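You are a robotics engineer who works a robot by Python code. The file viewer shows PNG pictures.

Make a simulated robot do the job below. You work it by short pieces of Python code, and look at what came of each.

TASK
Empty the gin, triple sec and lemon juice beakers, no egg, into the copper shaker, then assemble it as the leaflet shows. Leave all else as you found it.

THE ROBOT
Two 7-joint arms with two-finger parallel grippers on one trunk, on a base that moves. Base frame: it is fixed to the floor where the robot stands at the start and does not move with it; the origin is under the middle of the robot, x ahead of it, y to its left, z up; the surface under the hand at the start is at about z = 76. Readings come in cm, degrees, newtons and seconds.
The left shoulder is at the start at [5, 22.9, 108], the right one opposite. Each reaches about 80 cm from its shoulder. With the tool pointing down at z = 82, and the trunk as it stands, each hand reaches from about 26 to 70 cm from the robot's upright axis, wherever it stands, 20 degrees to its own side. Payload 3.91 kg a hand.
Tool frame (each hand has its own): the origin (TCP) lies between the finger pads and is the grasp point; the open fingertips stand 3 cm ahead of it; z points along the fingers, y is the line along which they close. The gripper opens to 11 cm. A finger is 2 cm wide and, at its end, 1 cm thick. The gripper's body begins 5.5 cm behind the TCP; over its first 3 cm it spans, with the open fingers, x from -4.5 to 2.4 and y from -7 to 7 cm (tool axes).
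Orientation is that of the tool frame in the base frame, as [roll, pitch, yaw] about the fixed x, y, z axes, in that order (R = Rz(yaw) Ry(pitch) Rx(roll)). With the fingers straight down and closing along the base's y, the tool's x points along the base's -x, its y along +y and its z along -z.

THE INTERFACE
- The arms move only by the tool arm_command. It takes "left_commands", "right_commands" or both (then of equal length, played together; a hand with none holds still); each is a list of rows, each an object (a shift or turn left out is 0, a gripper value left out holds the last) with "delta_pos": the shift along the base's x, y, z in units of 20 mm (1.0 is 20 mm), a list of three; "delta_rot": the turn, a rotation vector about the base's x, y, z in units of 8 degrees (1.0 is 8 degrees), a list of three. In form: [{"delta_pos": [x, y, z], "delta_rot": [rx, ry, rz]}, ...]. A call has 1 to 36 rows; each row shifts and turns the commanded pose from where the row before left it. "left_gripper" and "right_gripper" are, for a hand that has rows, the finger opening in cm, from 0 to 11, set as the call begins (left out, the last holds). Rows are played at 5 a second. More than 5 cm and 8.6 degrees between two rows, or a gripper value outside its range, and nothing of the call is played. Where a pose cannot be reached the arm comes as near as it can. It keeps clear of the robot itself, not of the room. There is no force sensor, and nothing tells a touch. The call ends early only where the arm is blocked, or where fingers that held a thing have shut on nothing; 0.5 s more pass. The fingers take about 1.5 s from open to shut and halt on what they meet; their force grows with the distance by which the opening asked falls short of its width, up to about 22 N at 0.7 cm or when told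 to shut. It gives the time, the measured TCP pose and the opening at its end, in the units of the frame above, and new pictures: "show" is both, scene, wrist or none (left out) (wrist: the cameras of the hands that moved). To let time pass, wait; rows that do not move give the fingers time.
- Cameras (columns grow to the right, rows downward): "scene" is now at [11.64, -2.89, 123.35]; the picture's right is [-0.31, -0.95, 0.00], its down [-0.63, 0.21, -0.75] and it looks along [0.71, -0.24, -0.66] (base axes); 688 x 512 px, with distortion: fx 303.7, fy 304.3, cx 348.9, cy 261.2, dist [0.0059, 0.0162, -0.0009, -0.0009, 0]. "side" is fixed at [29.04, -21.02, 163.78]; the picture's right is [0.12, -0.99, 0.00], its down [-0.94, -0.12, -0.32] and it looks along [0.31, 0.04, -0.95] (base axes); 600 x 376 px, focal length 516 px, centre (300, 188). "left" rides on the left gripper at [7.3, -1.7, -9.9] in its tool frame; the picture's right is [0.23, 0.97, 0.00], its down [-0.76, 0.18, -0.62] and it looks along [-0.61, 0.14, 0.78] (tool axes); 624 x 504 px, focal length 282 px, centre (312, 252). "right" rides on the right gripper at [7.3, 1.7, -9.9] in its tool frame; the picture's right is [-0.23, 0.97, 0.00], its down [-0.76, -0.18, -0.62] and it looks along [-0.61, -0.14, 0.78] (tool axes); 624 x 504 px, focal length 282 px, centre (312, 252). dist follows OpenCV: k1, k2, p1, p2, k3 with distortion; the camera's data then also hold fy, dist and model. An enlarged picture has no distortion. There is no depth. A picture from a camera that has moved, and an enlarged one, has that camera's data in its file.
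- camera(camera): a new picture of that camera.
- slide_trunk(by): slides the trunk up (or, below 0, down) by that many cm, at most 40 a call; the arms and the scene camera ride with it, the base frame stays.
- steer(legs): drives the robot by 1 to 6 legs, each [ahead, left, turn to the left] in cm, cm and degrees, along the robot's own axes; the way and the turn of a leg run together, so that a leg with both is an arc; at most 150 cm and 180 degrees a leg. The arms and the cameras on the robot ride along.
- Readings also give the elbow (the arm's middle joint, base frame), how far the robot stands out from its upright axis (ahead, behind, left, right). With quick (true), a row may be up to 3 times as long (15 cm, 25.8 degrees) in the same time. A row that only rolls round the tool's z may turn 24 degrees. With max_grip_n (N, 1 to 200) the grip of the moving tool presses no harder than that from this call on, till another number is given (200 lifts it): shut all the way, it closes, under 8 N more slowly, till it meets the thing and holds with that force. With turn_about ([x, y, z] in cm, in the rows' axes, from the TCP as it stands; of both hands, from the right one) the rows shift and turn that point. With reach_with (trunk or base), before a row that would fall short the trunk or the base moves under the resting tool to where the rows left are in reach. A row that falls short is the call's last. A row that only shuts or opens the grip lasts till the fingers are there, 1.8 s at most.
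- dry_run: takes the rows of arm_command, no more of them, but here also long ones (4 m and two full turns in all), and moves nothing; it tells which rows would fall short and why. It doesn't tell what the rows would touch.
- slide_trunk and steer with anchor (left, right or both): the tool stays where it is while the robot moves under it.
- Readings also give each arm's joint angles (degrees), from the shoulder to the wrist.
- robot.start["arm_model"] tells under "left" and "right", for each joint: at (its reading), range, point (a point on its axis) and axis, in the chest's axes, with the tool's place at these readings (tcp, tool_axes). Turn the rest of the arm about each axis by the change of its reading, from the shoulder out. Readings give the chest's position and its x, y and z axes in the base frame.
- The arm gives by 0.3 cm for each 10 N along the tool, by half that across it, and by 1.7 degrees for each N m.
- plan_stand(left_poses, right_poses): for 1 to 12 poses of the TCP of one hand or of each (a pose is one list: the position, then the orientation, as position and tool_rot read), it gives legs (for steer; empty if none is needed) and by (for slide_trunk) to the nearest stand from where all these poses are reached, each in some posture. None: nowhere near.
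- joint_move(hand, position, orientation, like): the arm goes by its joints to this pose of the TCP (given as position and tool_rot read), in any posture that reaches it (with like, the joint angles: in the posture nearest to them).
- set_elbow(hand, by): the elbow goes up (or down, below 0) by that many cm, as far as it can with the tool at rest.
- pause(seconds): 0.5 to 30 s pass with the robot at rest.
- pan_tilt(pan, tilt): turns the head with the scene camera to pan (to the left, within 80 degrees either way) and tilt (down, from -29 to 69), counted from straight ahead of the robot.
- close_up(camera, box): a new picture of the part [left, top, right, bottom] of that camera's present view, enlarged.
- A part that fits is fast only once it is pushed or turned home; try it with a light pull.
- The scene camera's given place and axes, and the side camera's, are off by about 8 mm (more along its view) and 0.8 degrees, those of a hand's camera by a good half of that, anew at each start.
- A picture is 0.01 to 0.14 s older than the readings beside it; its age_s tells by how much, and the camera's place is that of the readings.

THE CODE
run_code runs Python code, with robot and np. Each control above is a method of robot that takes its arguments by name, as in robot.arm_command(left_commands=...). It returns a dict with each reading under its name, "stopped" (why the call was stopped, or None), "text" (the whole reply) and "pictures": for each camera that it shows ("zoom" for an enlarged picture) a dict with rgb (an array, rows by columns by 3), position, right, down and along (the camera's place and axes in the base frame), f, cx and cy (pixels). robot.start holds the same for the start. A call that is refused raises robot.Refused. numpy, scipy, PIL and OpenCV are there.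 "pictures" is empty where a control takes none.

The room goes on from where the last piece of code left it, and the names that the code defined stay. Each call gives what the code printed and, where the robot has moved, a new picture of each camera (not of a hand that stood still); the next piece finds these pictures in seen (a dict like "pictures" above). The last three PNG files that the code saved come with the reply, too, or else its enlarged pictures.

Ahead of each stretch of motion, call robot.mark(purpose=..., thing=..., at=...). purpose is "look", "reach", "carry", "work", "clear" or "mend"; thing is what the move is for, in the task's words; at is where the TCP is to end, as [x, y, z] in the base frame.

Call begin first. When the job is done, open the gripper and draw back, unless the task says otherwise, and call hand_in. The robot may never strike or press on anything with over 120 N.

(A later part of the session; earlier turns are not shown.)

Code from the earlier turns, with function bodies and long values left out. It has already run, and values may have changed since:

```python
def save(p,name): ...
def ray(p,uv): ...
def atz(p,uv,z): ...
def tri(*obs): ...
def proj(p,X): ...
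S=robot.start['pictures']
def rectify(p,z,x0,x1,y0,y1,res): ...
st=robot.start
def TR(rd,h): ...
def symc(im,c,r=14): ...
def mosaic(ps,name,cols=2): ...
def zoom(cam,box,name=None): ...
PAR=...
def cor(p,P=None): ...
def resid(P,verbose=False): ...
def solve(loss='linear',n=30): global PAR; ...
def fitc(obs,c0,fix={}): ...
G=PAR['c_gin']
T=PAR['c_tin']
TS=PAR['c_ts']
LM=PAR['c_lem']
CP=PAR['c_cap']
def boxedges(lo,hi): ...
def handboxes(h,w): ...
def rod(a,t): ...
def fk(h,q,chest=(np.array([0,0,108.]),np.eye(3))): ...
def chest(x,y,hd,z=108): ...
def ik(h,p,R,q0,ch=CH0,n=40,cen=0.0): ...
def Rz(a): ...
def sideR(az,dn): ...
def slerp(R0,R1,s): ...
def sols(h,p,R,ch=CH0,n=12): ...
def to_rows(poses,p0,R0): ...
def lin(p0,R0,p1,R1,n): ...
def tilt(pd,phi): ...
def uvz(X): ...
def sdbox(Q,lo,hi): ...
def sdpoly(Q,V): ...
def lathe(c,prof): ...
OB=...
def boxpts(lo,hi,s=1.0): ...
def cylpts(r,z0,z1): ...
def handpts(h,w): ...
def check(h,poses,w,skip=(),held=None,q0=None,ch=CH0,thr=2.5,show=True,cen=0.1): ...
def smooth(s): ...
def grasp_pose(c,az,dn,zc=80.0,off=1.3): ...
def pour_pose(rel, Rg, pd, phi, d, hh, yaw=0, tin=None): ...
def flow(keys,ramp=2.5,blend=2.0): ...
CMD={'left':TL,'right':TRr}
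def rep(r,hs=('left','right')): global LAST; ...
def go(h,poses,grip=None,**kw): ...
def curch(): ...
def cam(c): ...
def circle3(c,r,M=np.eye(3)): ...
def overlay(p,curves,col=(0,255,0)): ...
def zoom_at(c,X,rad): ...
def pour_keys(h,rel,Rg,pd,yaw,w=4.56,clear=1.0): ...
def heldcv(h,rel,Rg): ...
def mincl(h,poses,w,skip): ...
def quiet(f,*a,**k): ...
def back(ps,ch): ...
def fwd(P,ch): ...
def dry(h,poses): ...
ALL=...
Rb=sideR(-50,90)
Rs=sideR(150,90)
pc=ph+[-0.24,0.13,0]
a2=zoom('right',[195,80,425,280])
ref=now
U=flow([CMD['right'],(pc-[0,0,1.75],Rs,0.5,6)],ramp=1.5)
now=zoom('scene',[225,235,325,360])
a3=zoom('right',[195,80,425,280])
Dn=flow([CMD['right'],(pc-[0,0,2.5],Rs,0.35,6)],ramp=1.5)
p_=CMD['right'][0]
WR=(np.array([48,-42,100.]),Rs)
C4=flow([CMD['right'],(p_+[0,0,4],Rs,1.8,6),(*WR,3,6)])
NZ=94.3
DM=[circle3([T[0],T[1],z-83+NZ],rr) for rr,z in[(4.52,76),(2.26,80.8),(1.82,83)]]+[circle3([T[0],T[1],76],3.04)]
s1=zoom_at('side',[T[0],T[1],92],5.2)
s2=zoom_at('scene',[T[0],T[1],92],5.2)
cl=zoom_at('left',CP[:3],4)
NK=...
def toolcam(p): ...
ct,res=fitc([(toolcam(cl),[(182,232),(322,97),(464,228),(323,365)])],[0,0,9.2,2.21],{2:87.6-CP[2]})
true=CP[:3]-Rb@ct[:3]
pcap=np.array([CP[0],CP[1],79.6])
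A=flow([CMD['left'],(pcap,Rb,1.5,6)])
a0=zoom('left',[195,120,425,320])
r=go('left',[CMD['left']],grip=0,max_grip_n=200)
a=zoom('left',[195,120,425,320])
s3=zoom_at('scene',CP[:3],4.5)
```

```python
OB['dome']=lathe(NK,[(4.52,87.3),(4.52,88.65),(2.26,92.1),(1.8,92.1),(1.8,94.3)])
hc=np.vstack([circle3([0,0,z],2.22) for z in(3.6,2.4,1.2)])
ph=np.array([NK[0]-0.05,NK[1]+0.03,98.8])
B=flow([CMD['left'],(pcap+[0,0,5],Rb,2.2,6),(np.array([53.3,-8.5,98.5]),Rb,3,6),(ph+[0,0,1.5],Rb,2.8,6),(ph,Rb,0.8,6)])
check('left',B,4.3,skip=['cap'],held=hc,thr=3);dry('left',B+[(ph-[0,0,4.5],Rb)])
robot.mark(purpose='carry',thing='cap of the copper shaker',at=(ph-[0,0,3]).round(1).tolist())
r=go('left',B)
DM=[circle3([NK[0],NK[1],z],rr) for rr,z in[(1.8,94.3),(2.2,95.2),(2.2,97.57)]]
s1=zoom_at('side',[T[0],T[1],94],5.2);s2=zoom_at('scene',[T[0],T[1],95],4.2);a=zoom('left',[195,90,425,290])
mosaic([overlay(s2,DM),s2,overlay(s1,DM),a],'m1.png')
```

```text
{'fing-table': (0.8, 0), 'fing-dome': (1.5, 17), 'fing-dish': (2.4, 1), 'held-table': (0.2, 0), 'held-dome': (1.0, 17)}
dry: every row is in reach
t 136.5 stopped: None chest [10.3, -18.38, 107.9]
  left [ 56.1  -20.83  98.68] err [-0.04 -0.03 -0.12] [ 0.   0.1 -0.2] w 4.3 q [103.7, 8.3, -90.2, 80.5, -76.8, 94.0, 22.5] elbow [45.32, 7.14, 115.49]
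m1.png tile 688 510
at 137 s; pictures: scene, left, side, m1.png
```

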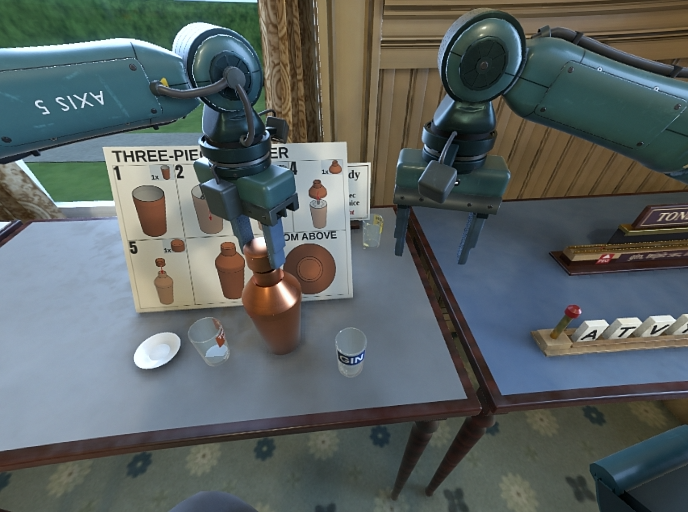

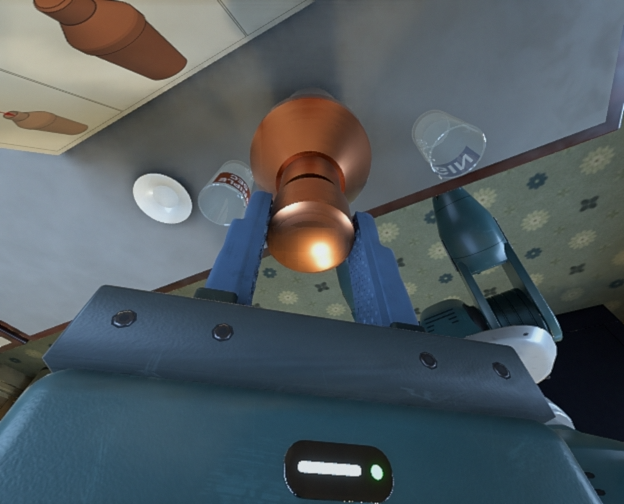

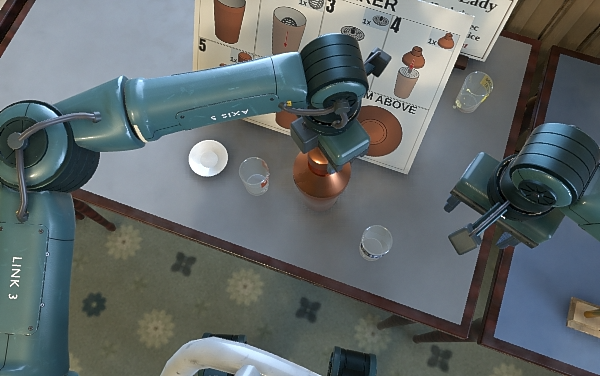

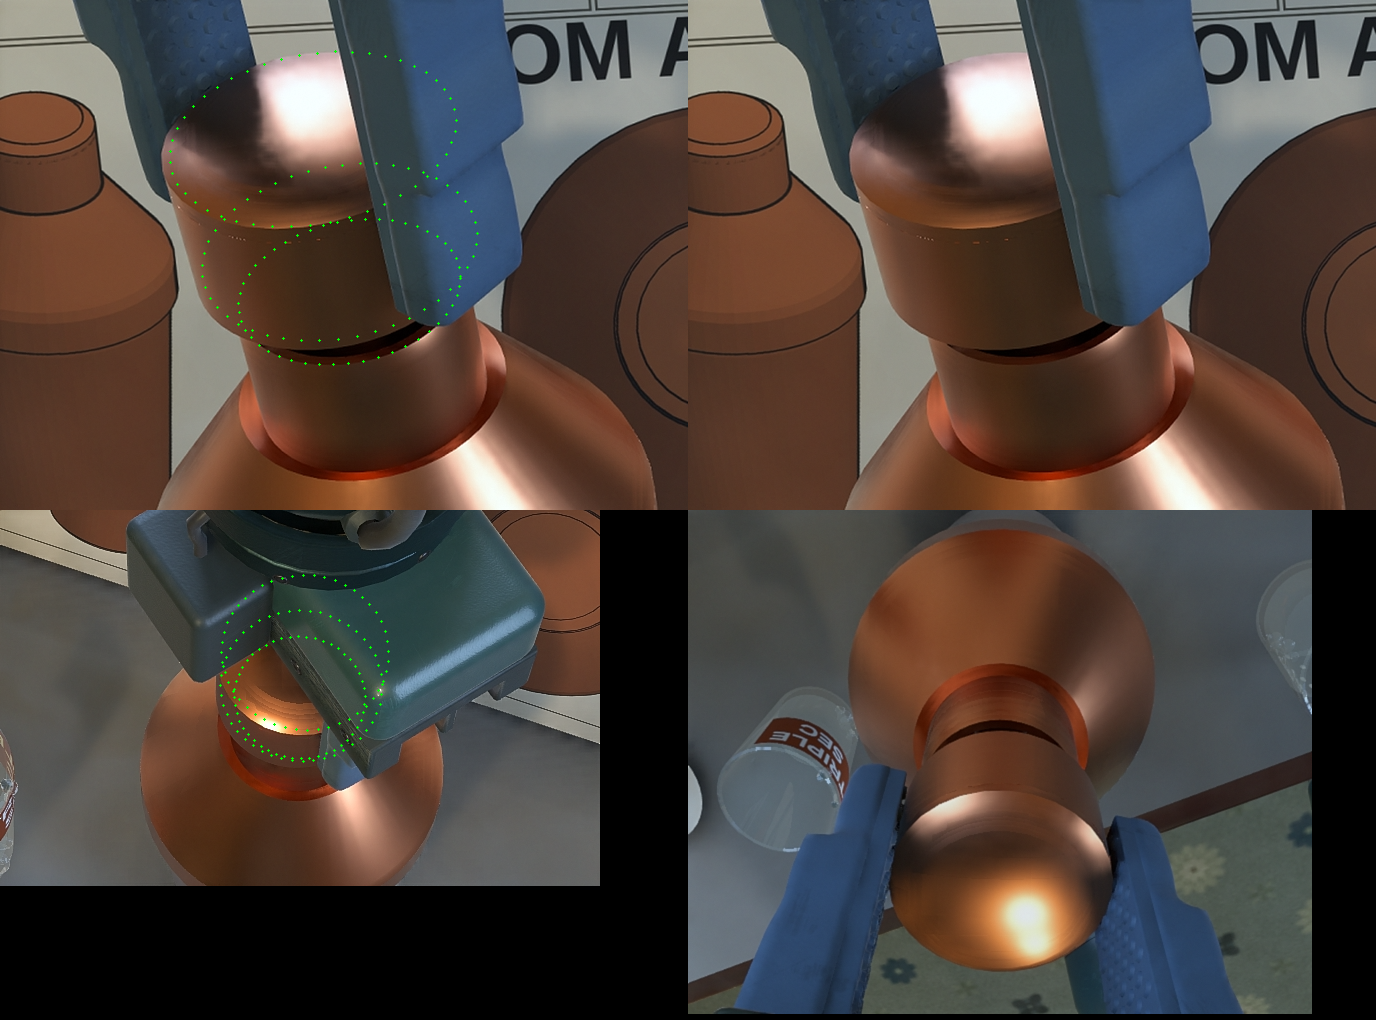

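```python
oC=[(a,[(202,370),(313,281),(425,370)]),(s1,[(300,224),(217,150)]),(s2,[(162,158),(275,228),(365,208)])]
oB=[(a,[(314,220),(250,243),(378,243)]),(s1,[(300,257),(217,185)]),(s2,[(300,349),(197,285),(395,328)])]
oL=[(a,[(314,153),(226,240),(399,240)]),(s1,[(298,290),(219,215)]),(s2,[(340,481),(239,412),(506,372)])]
print('cham',fitc(oC,[T[0],T[1],97.5,2.2]));print('bottom',fitc(oB,[T[0],T[1],95.2,2.2]));print('ledge',fitc(oL,[T[0],T[1],92.1,2.26]))
for x,y,w in zip(oC,oB,oL):
    c1=fitc([x],[T[0],T[1],0,0],{2:97.5,3:2.2})[0];c2=fitc([y],[T[0],T[1],0,0],{2:95.13,3:2.2})[0];c3=fitc([w],[T[0],T[1],0,0],{2:92.1,3:2.23})[0];print(x[0]['cam'],c1,c2,c3,(c3-c1)[:2].round(2),(c3-c2)[:2].round(2))
```

```text
cham (array([ 56.07, -20.75,  97.71,   2.22]), array([-0.04,  0.03, -0.01,  0.03,  0.03, -0.01,  0.02, -0.05]))
bottom (array([ 56.07, -20.77,  95.22,   2.24]), array([ 0.04, -0.02, -0.02,  0.02, -0.01,  0.03, -0.01, -0.05]))
ledge (array([ 56.3 , -20.86,  91.94,   2.25]), array([ 0.02, -0.02, -0.  ,  0.02, -0.01, -0.01,  0.03, -0.02]))
left [ 56.02 -20.73  97.5    2.2 ] [ 56.08 -20.78  95.13   2.2 ] [ 56.37 -20.93  92.1    2.23] [ 0.35 -0.2 ] [ 0.29 -0.15]
side [ 56.09 -20.7   97.5    2.2 ] [ 56.04 -20.75  95.13   2.2 ] [ 56.2  -20.86  92.1    2.23] [ 0.11 -0.16] [ 0.16 -0.11]
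scene [ 56.32 -20.69  97.5    2.2 ] [ 56.14 -20.71  95.13   2.2 ] [ 56.14 -20.84  92.1    2.23] [-0.18 -0.15] [ 0.   -0.13]
at 137 s; pictures: none, as the robot has not moved
```

```python
pc=ph+[0.2,-0.11,0]
Dn=flow([CMD['left'],(pc-[0,0,0.4],Rb,0.4,6),(pc-[0,0,3.1],Rb,0.45,6)],ramp=1.5)
robot.mark(purpose='work',thing='press cap onto the copper shaker',at=(pc-[0,0,3.2]).round(1).tolist())
r=go('left',Dn)
now=zoom('scene',[235,240,305,305]);a=zoom('left',[195,90,425,290])
mosaic([now,a],'m1.png')
```

```text
t 138.9 stopped: None chest [10.29, -18.38, 107.9]
  left [ 56.35 -20.86  95.84] err [0.01 0.05 0.14] [-0.1  0.2 -0.2] w 4.3 q [100.9, 8.4, -92.0, 81.2, -79.2, 91.2, 22.6] elbow [45.94, 7.45, 113.74]
m1.png tile 688 510
at 139 s; pictures: scene, left, side, m1.png
```

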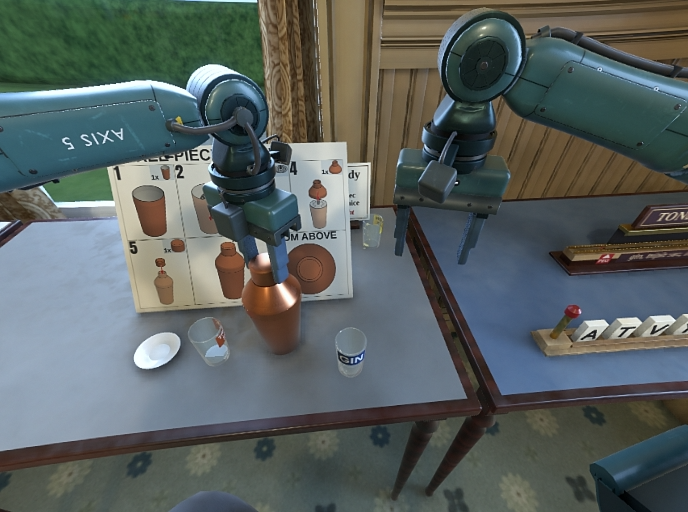

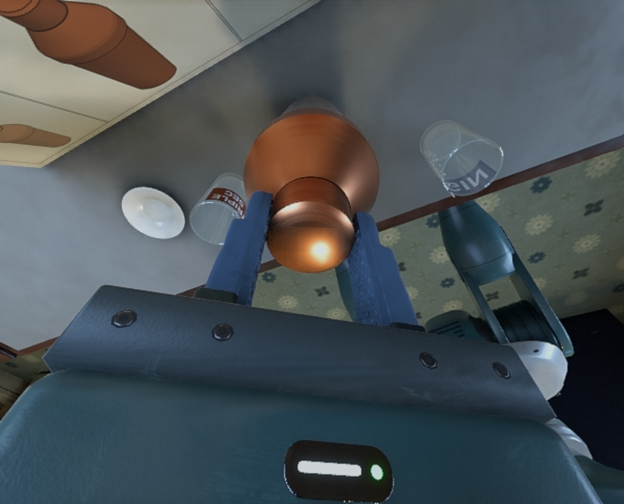

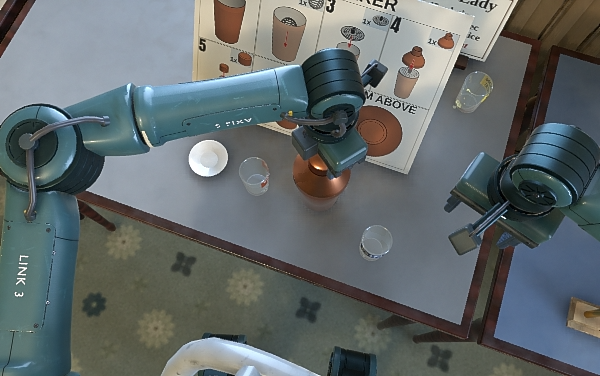

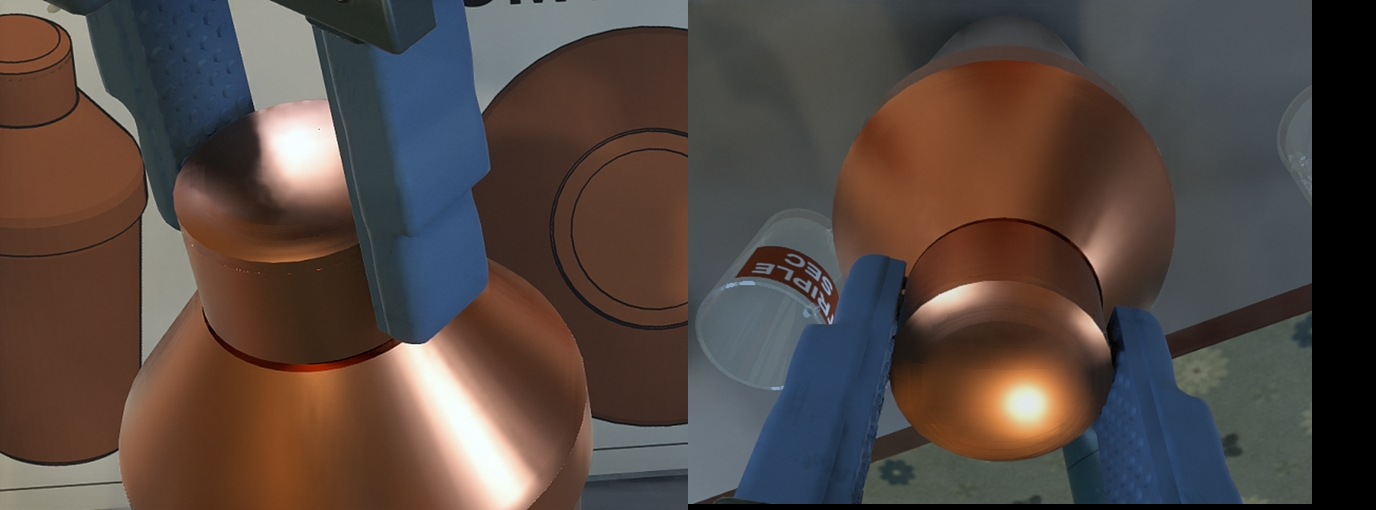

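```python
ref=now
Dn=flow([CMD['left'],(pc-[0,0,4.4],Rb,0.35,6)],ramp=1.5)
r=go('left',Dn)
now=zoom('scene',[235,240,305,305]);a2=zoom('left',[195,90,425,290]);full=zoom('scene',[225,235,325,360])
mosaic([ref,now,a,a2],'m1.png')
```

```text
t 140.4 stopped: None chest [10.19, -18.35, 107.98]
  left [ 56.27 -20.81  95.29] err [-0.07  0.1   0.89] [-0.3 -0.4 -0.2] w 4.35 q [100.4, 8.6, -92.3, 81.8, -79.9, 90.4, 23.0] elbow [45.67, 7.15, 113.56]
m1.png tile 688 510
at 140 s; pictures: scene, left, side, m1.png
```

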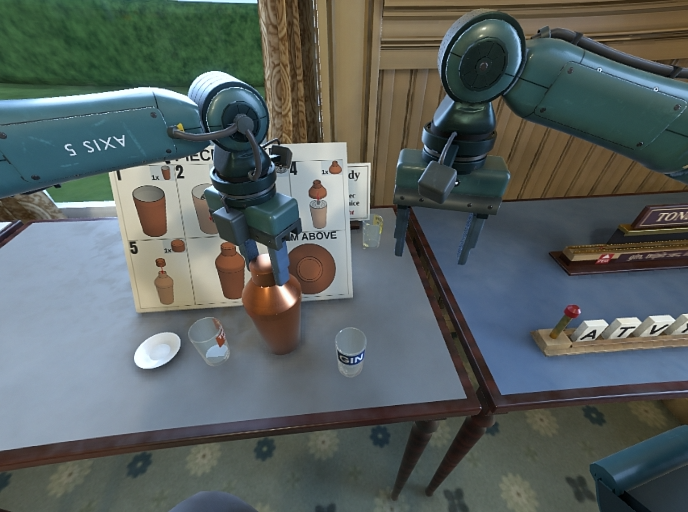

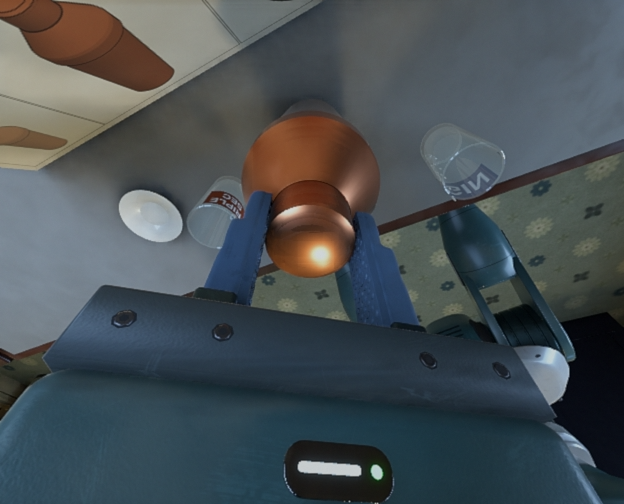

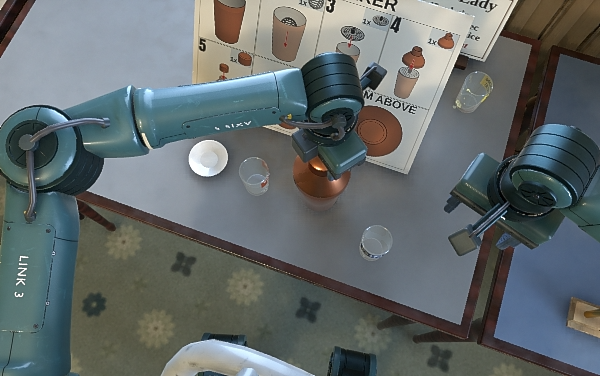

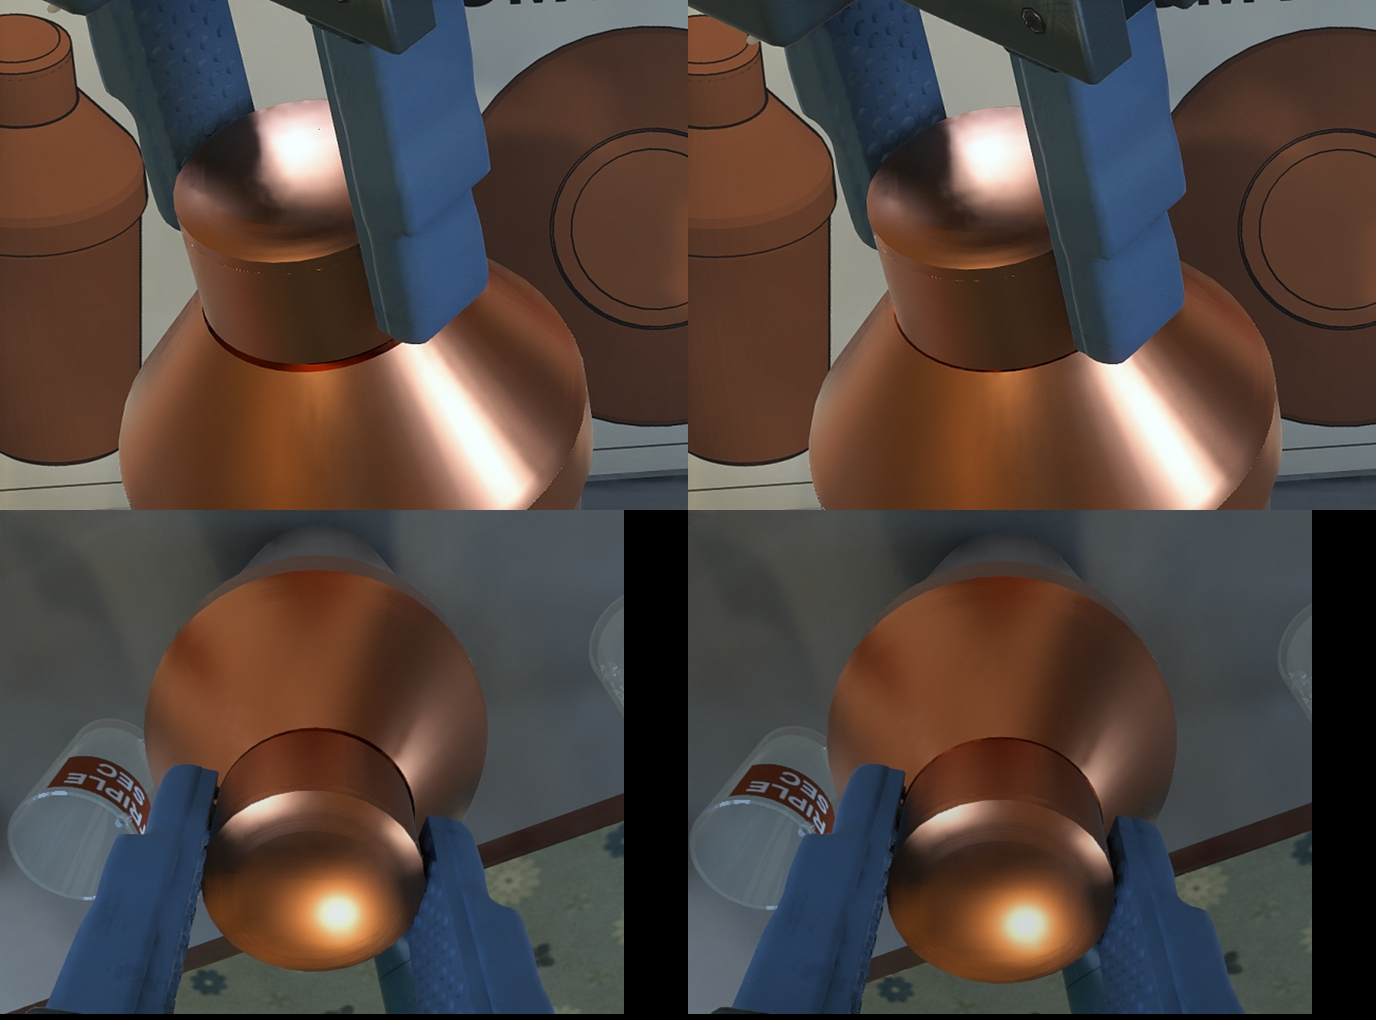

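```python
ref=now
U=flow([CMD['left'],(pc-[0,0,2.8],Rb,0.5,6)],ramp=1.5)
robot.mark(purpose='work',thing='light pull on the cap of the copper shaker',at=U[-1][0].round(1).tolist())
r=go('left',U)
now=zoom('scene',[235,240,305,305]);a3=zoom('left',[195,90,425,290]);full2=zoom('scene',[225,235,325,360])
mosaic([ref,now,a2,a3],'m1.png');mosaic([full,full2],'m2.png')
```

```text
t 141.9 stopped: None chest [10.34, -18.13, 107.82]
  left [ 56.4  -20.96  95.78] err [ 0.06 -0.05 -0.22] [-0.1  0.1 -0.2] w 4.33 q [100.9, 8.4, -91.9, 81.5, -79.3, 91.2, 22.8] elbow [45.57, 7.26, 113.53]
m1.png tile 688 510
m2.png tile 688 510
at 142 s; pictures: scene, left, side, m1.png, m2.png
```

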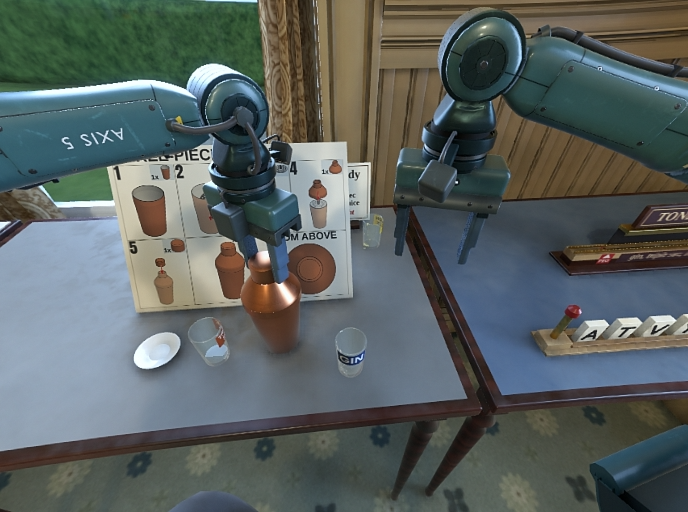

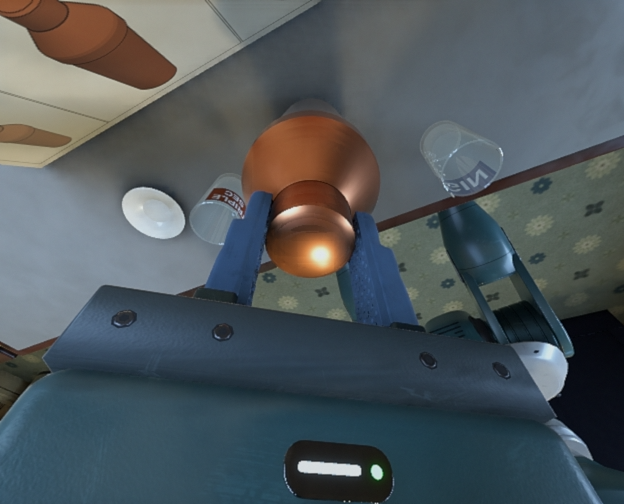

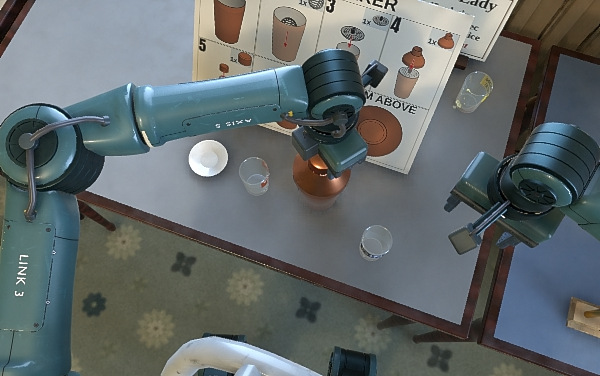

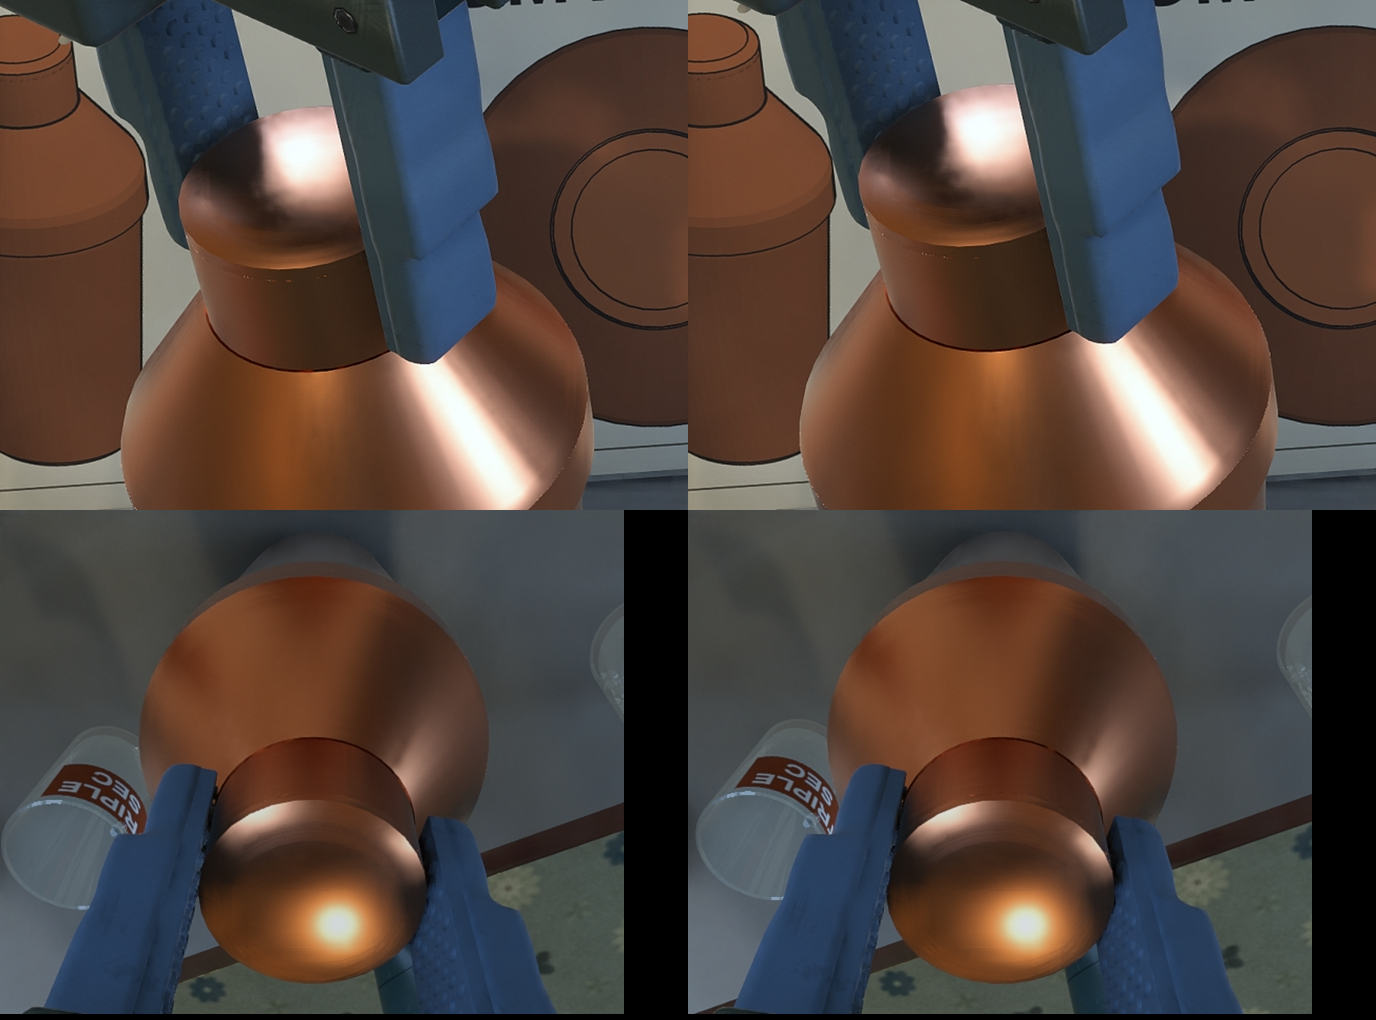

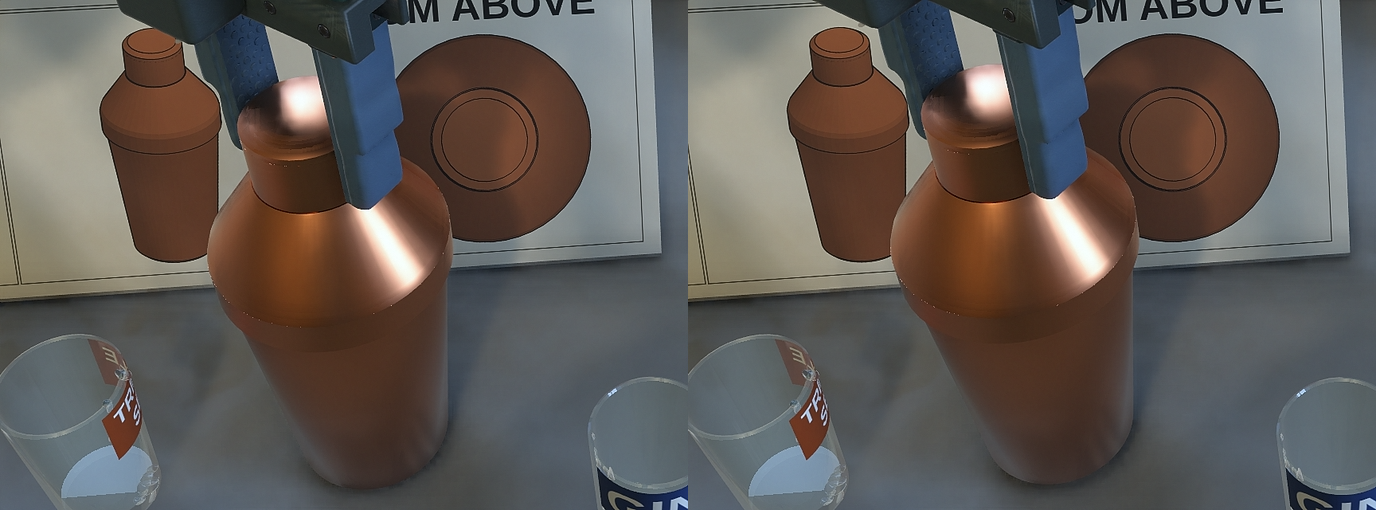

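```python
Dn=flow([CMD['left'],(pc-[0,0,3.55],Rb,0.35,6)],ramp=1.5)
robot.mark(purpose='carry',thing='copper shaker',at=Dn[-1][0].round(1).tolist())
r=go('left',Dn)
p_=CMD['left'][0];WL=(np.array([50,-1,102.]),Rb)
C5=flow([CMD['left'],(p_+[0,0,5],Rb,1.8,6),(*WL,3,6)]);dry('left',C5)
robot.mark(purpose='clear',thing='cap of the copper shaker',at=WL[0].tolist())
r=go('left',[CMD['left']],grip=8)
r=go('left',C5)
ALL2=[circle3([TS[0],TS[1],83.5],2.43),circle3([LM[0],LM[1],83.5],2.43),circle3([G[0],G[1],83.5],2.43),circle3(PAR['c_dish'][:3],3.51),np.array([PAR['p_lTR'],PAR['p_lBR'],PAR['p_lBL']])]
mosaic([zoom('scene',[215,235,335,365]),overlay(zoom('scene',[110,130,440,420]),ALL2),overlay(zoom('side',[175,110,425,275]),ALL2),overlay(zoom('side',[400,30,540,170]),ALL2)],'m1.png')
```

```text
t 143.1 stopped: None chest [10.29, -18.13, 107.84]
  left [ 56.39 -20.88  95.29] err [0.05 0.03 0.04] [-0.1  0.1 -0.2] w 4.33 q [100.5, 8.4, -92.2, 81.5, -79.7, 90.8, 22.8] elbow [45.74, 7.09, 113.38]
dry: every row is in reach
t 144.1 stopped: None chest [10.3, -18.13, 107.83]
  left [ 56.4  -20.88  95.29] err [0.06 0.03 0.04] [-0.1  0.1 -0.2] w 8.04 q [100.5, 8.4, -92.2, 81.5, -79.7, 90.8, 22.8] elbow [45.74, 7.09, 113.38]
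t 147.2 stopped: None chest [10.26, -18.39, 107.94]
  left [ 49.91  -0.9  101.93] err [-0.09  0.1  -0.07] [-0.1  0.1 -0.2] w 8.04 q [107.5, 46.1, -86.4, 112.1, -72.5, 100.1, 17.8] elbow [37.26, 25.49, 114.99]
m1.png tile 688 510
at 147 s; pictures: scene, left, side, m1.png
```

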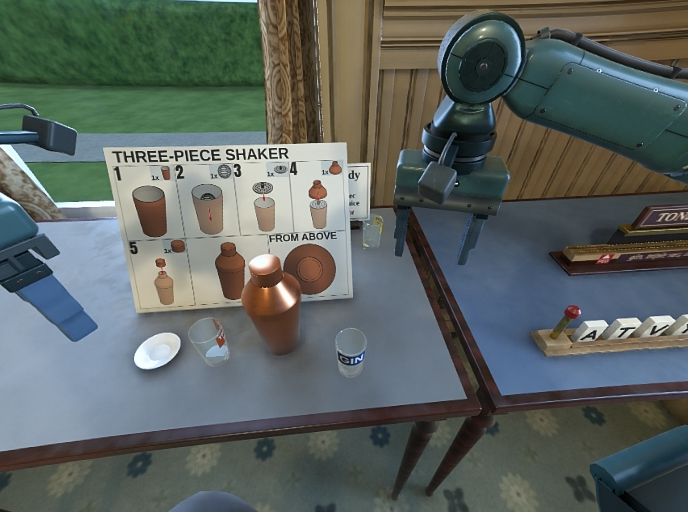

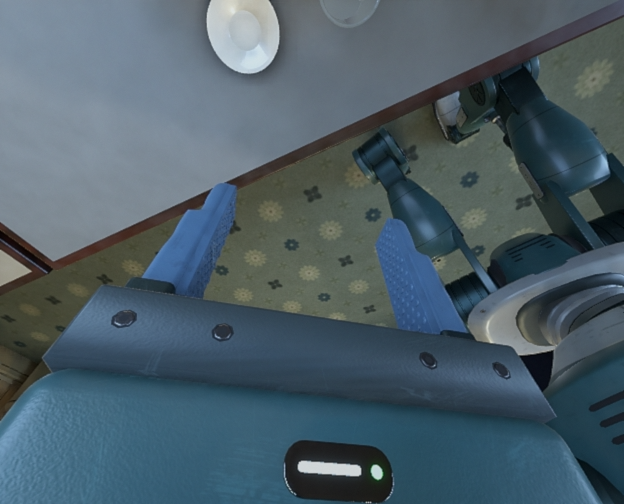

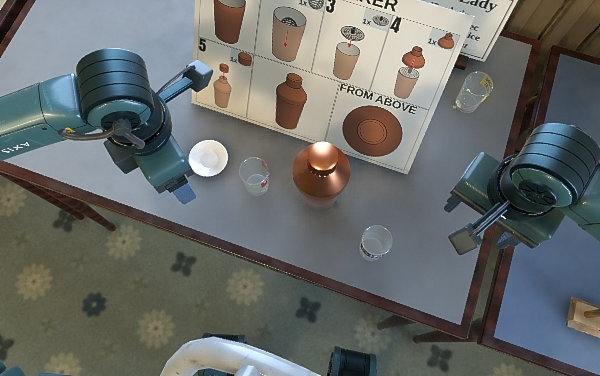

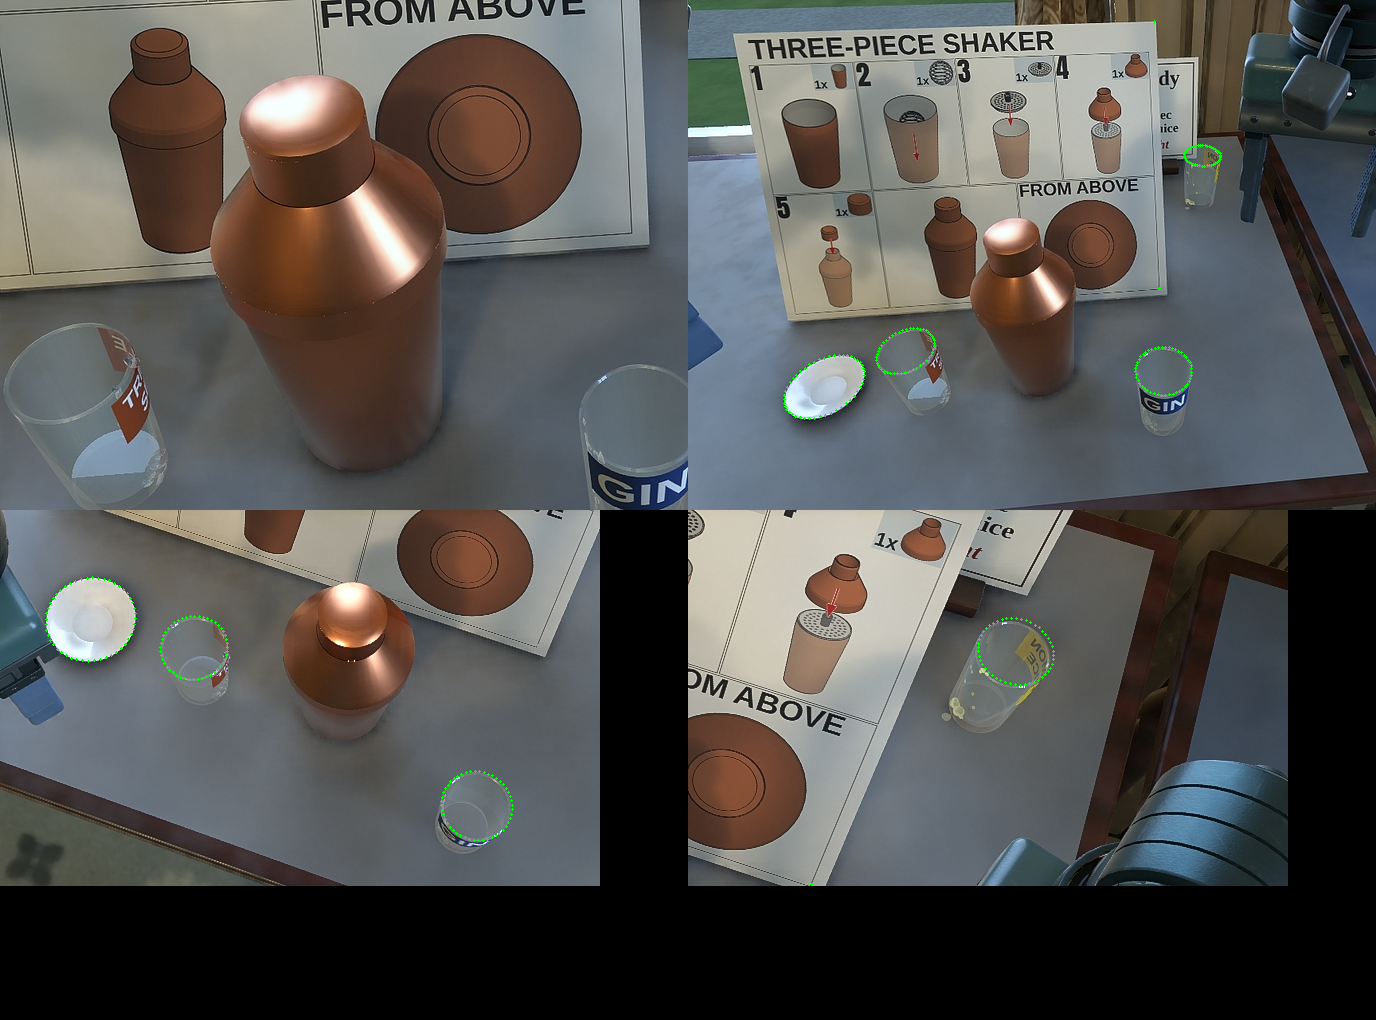

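Request:
hand_in()

```text
Handed in.
```

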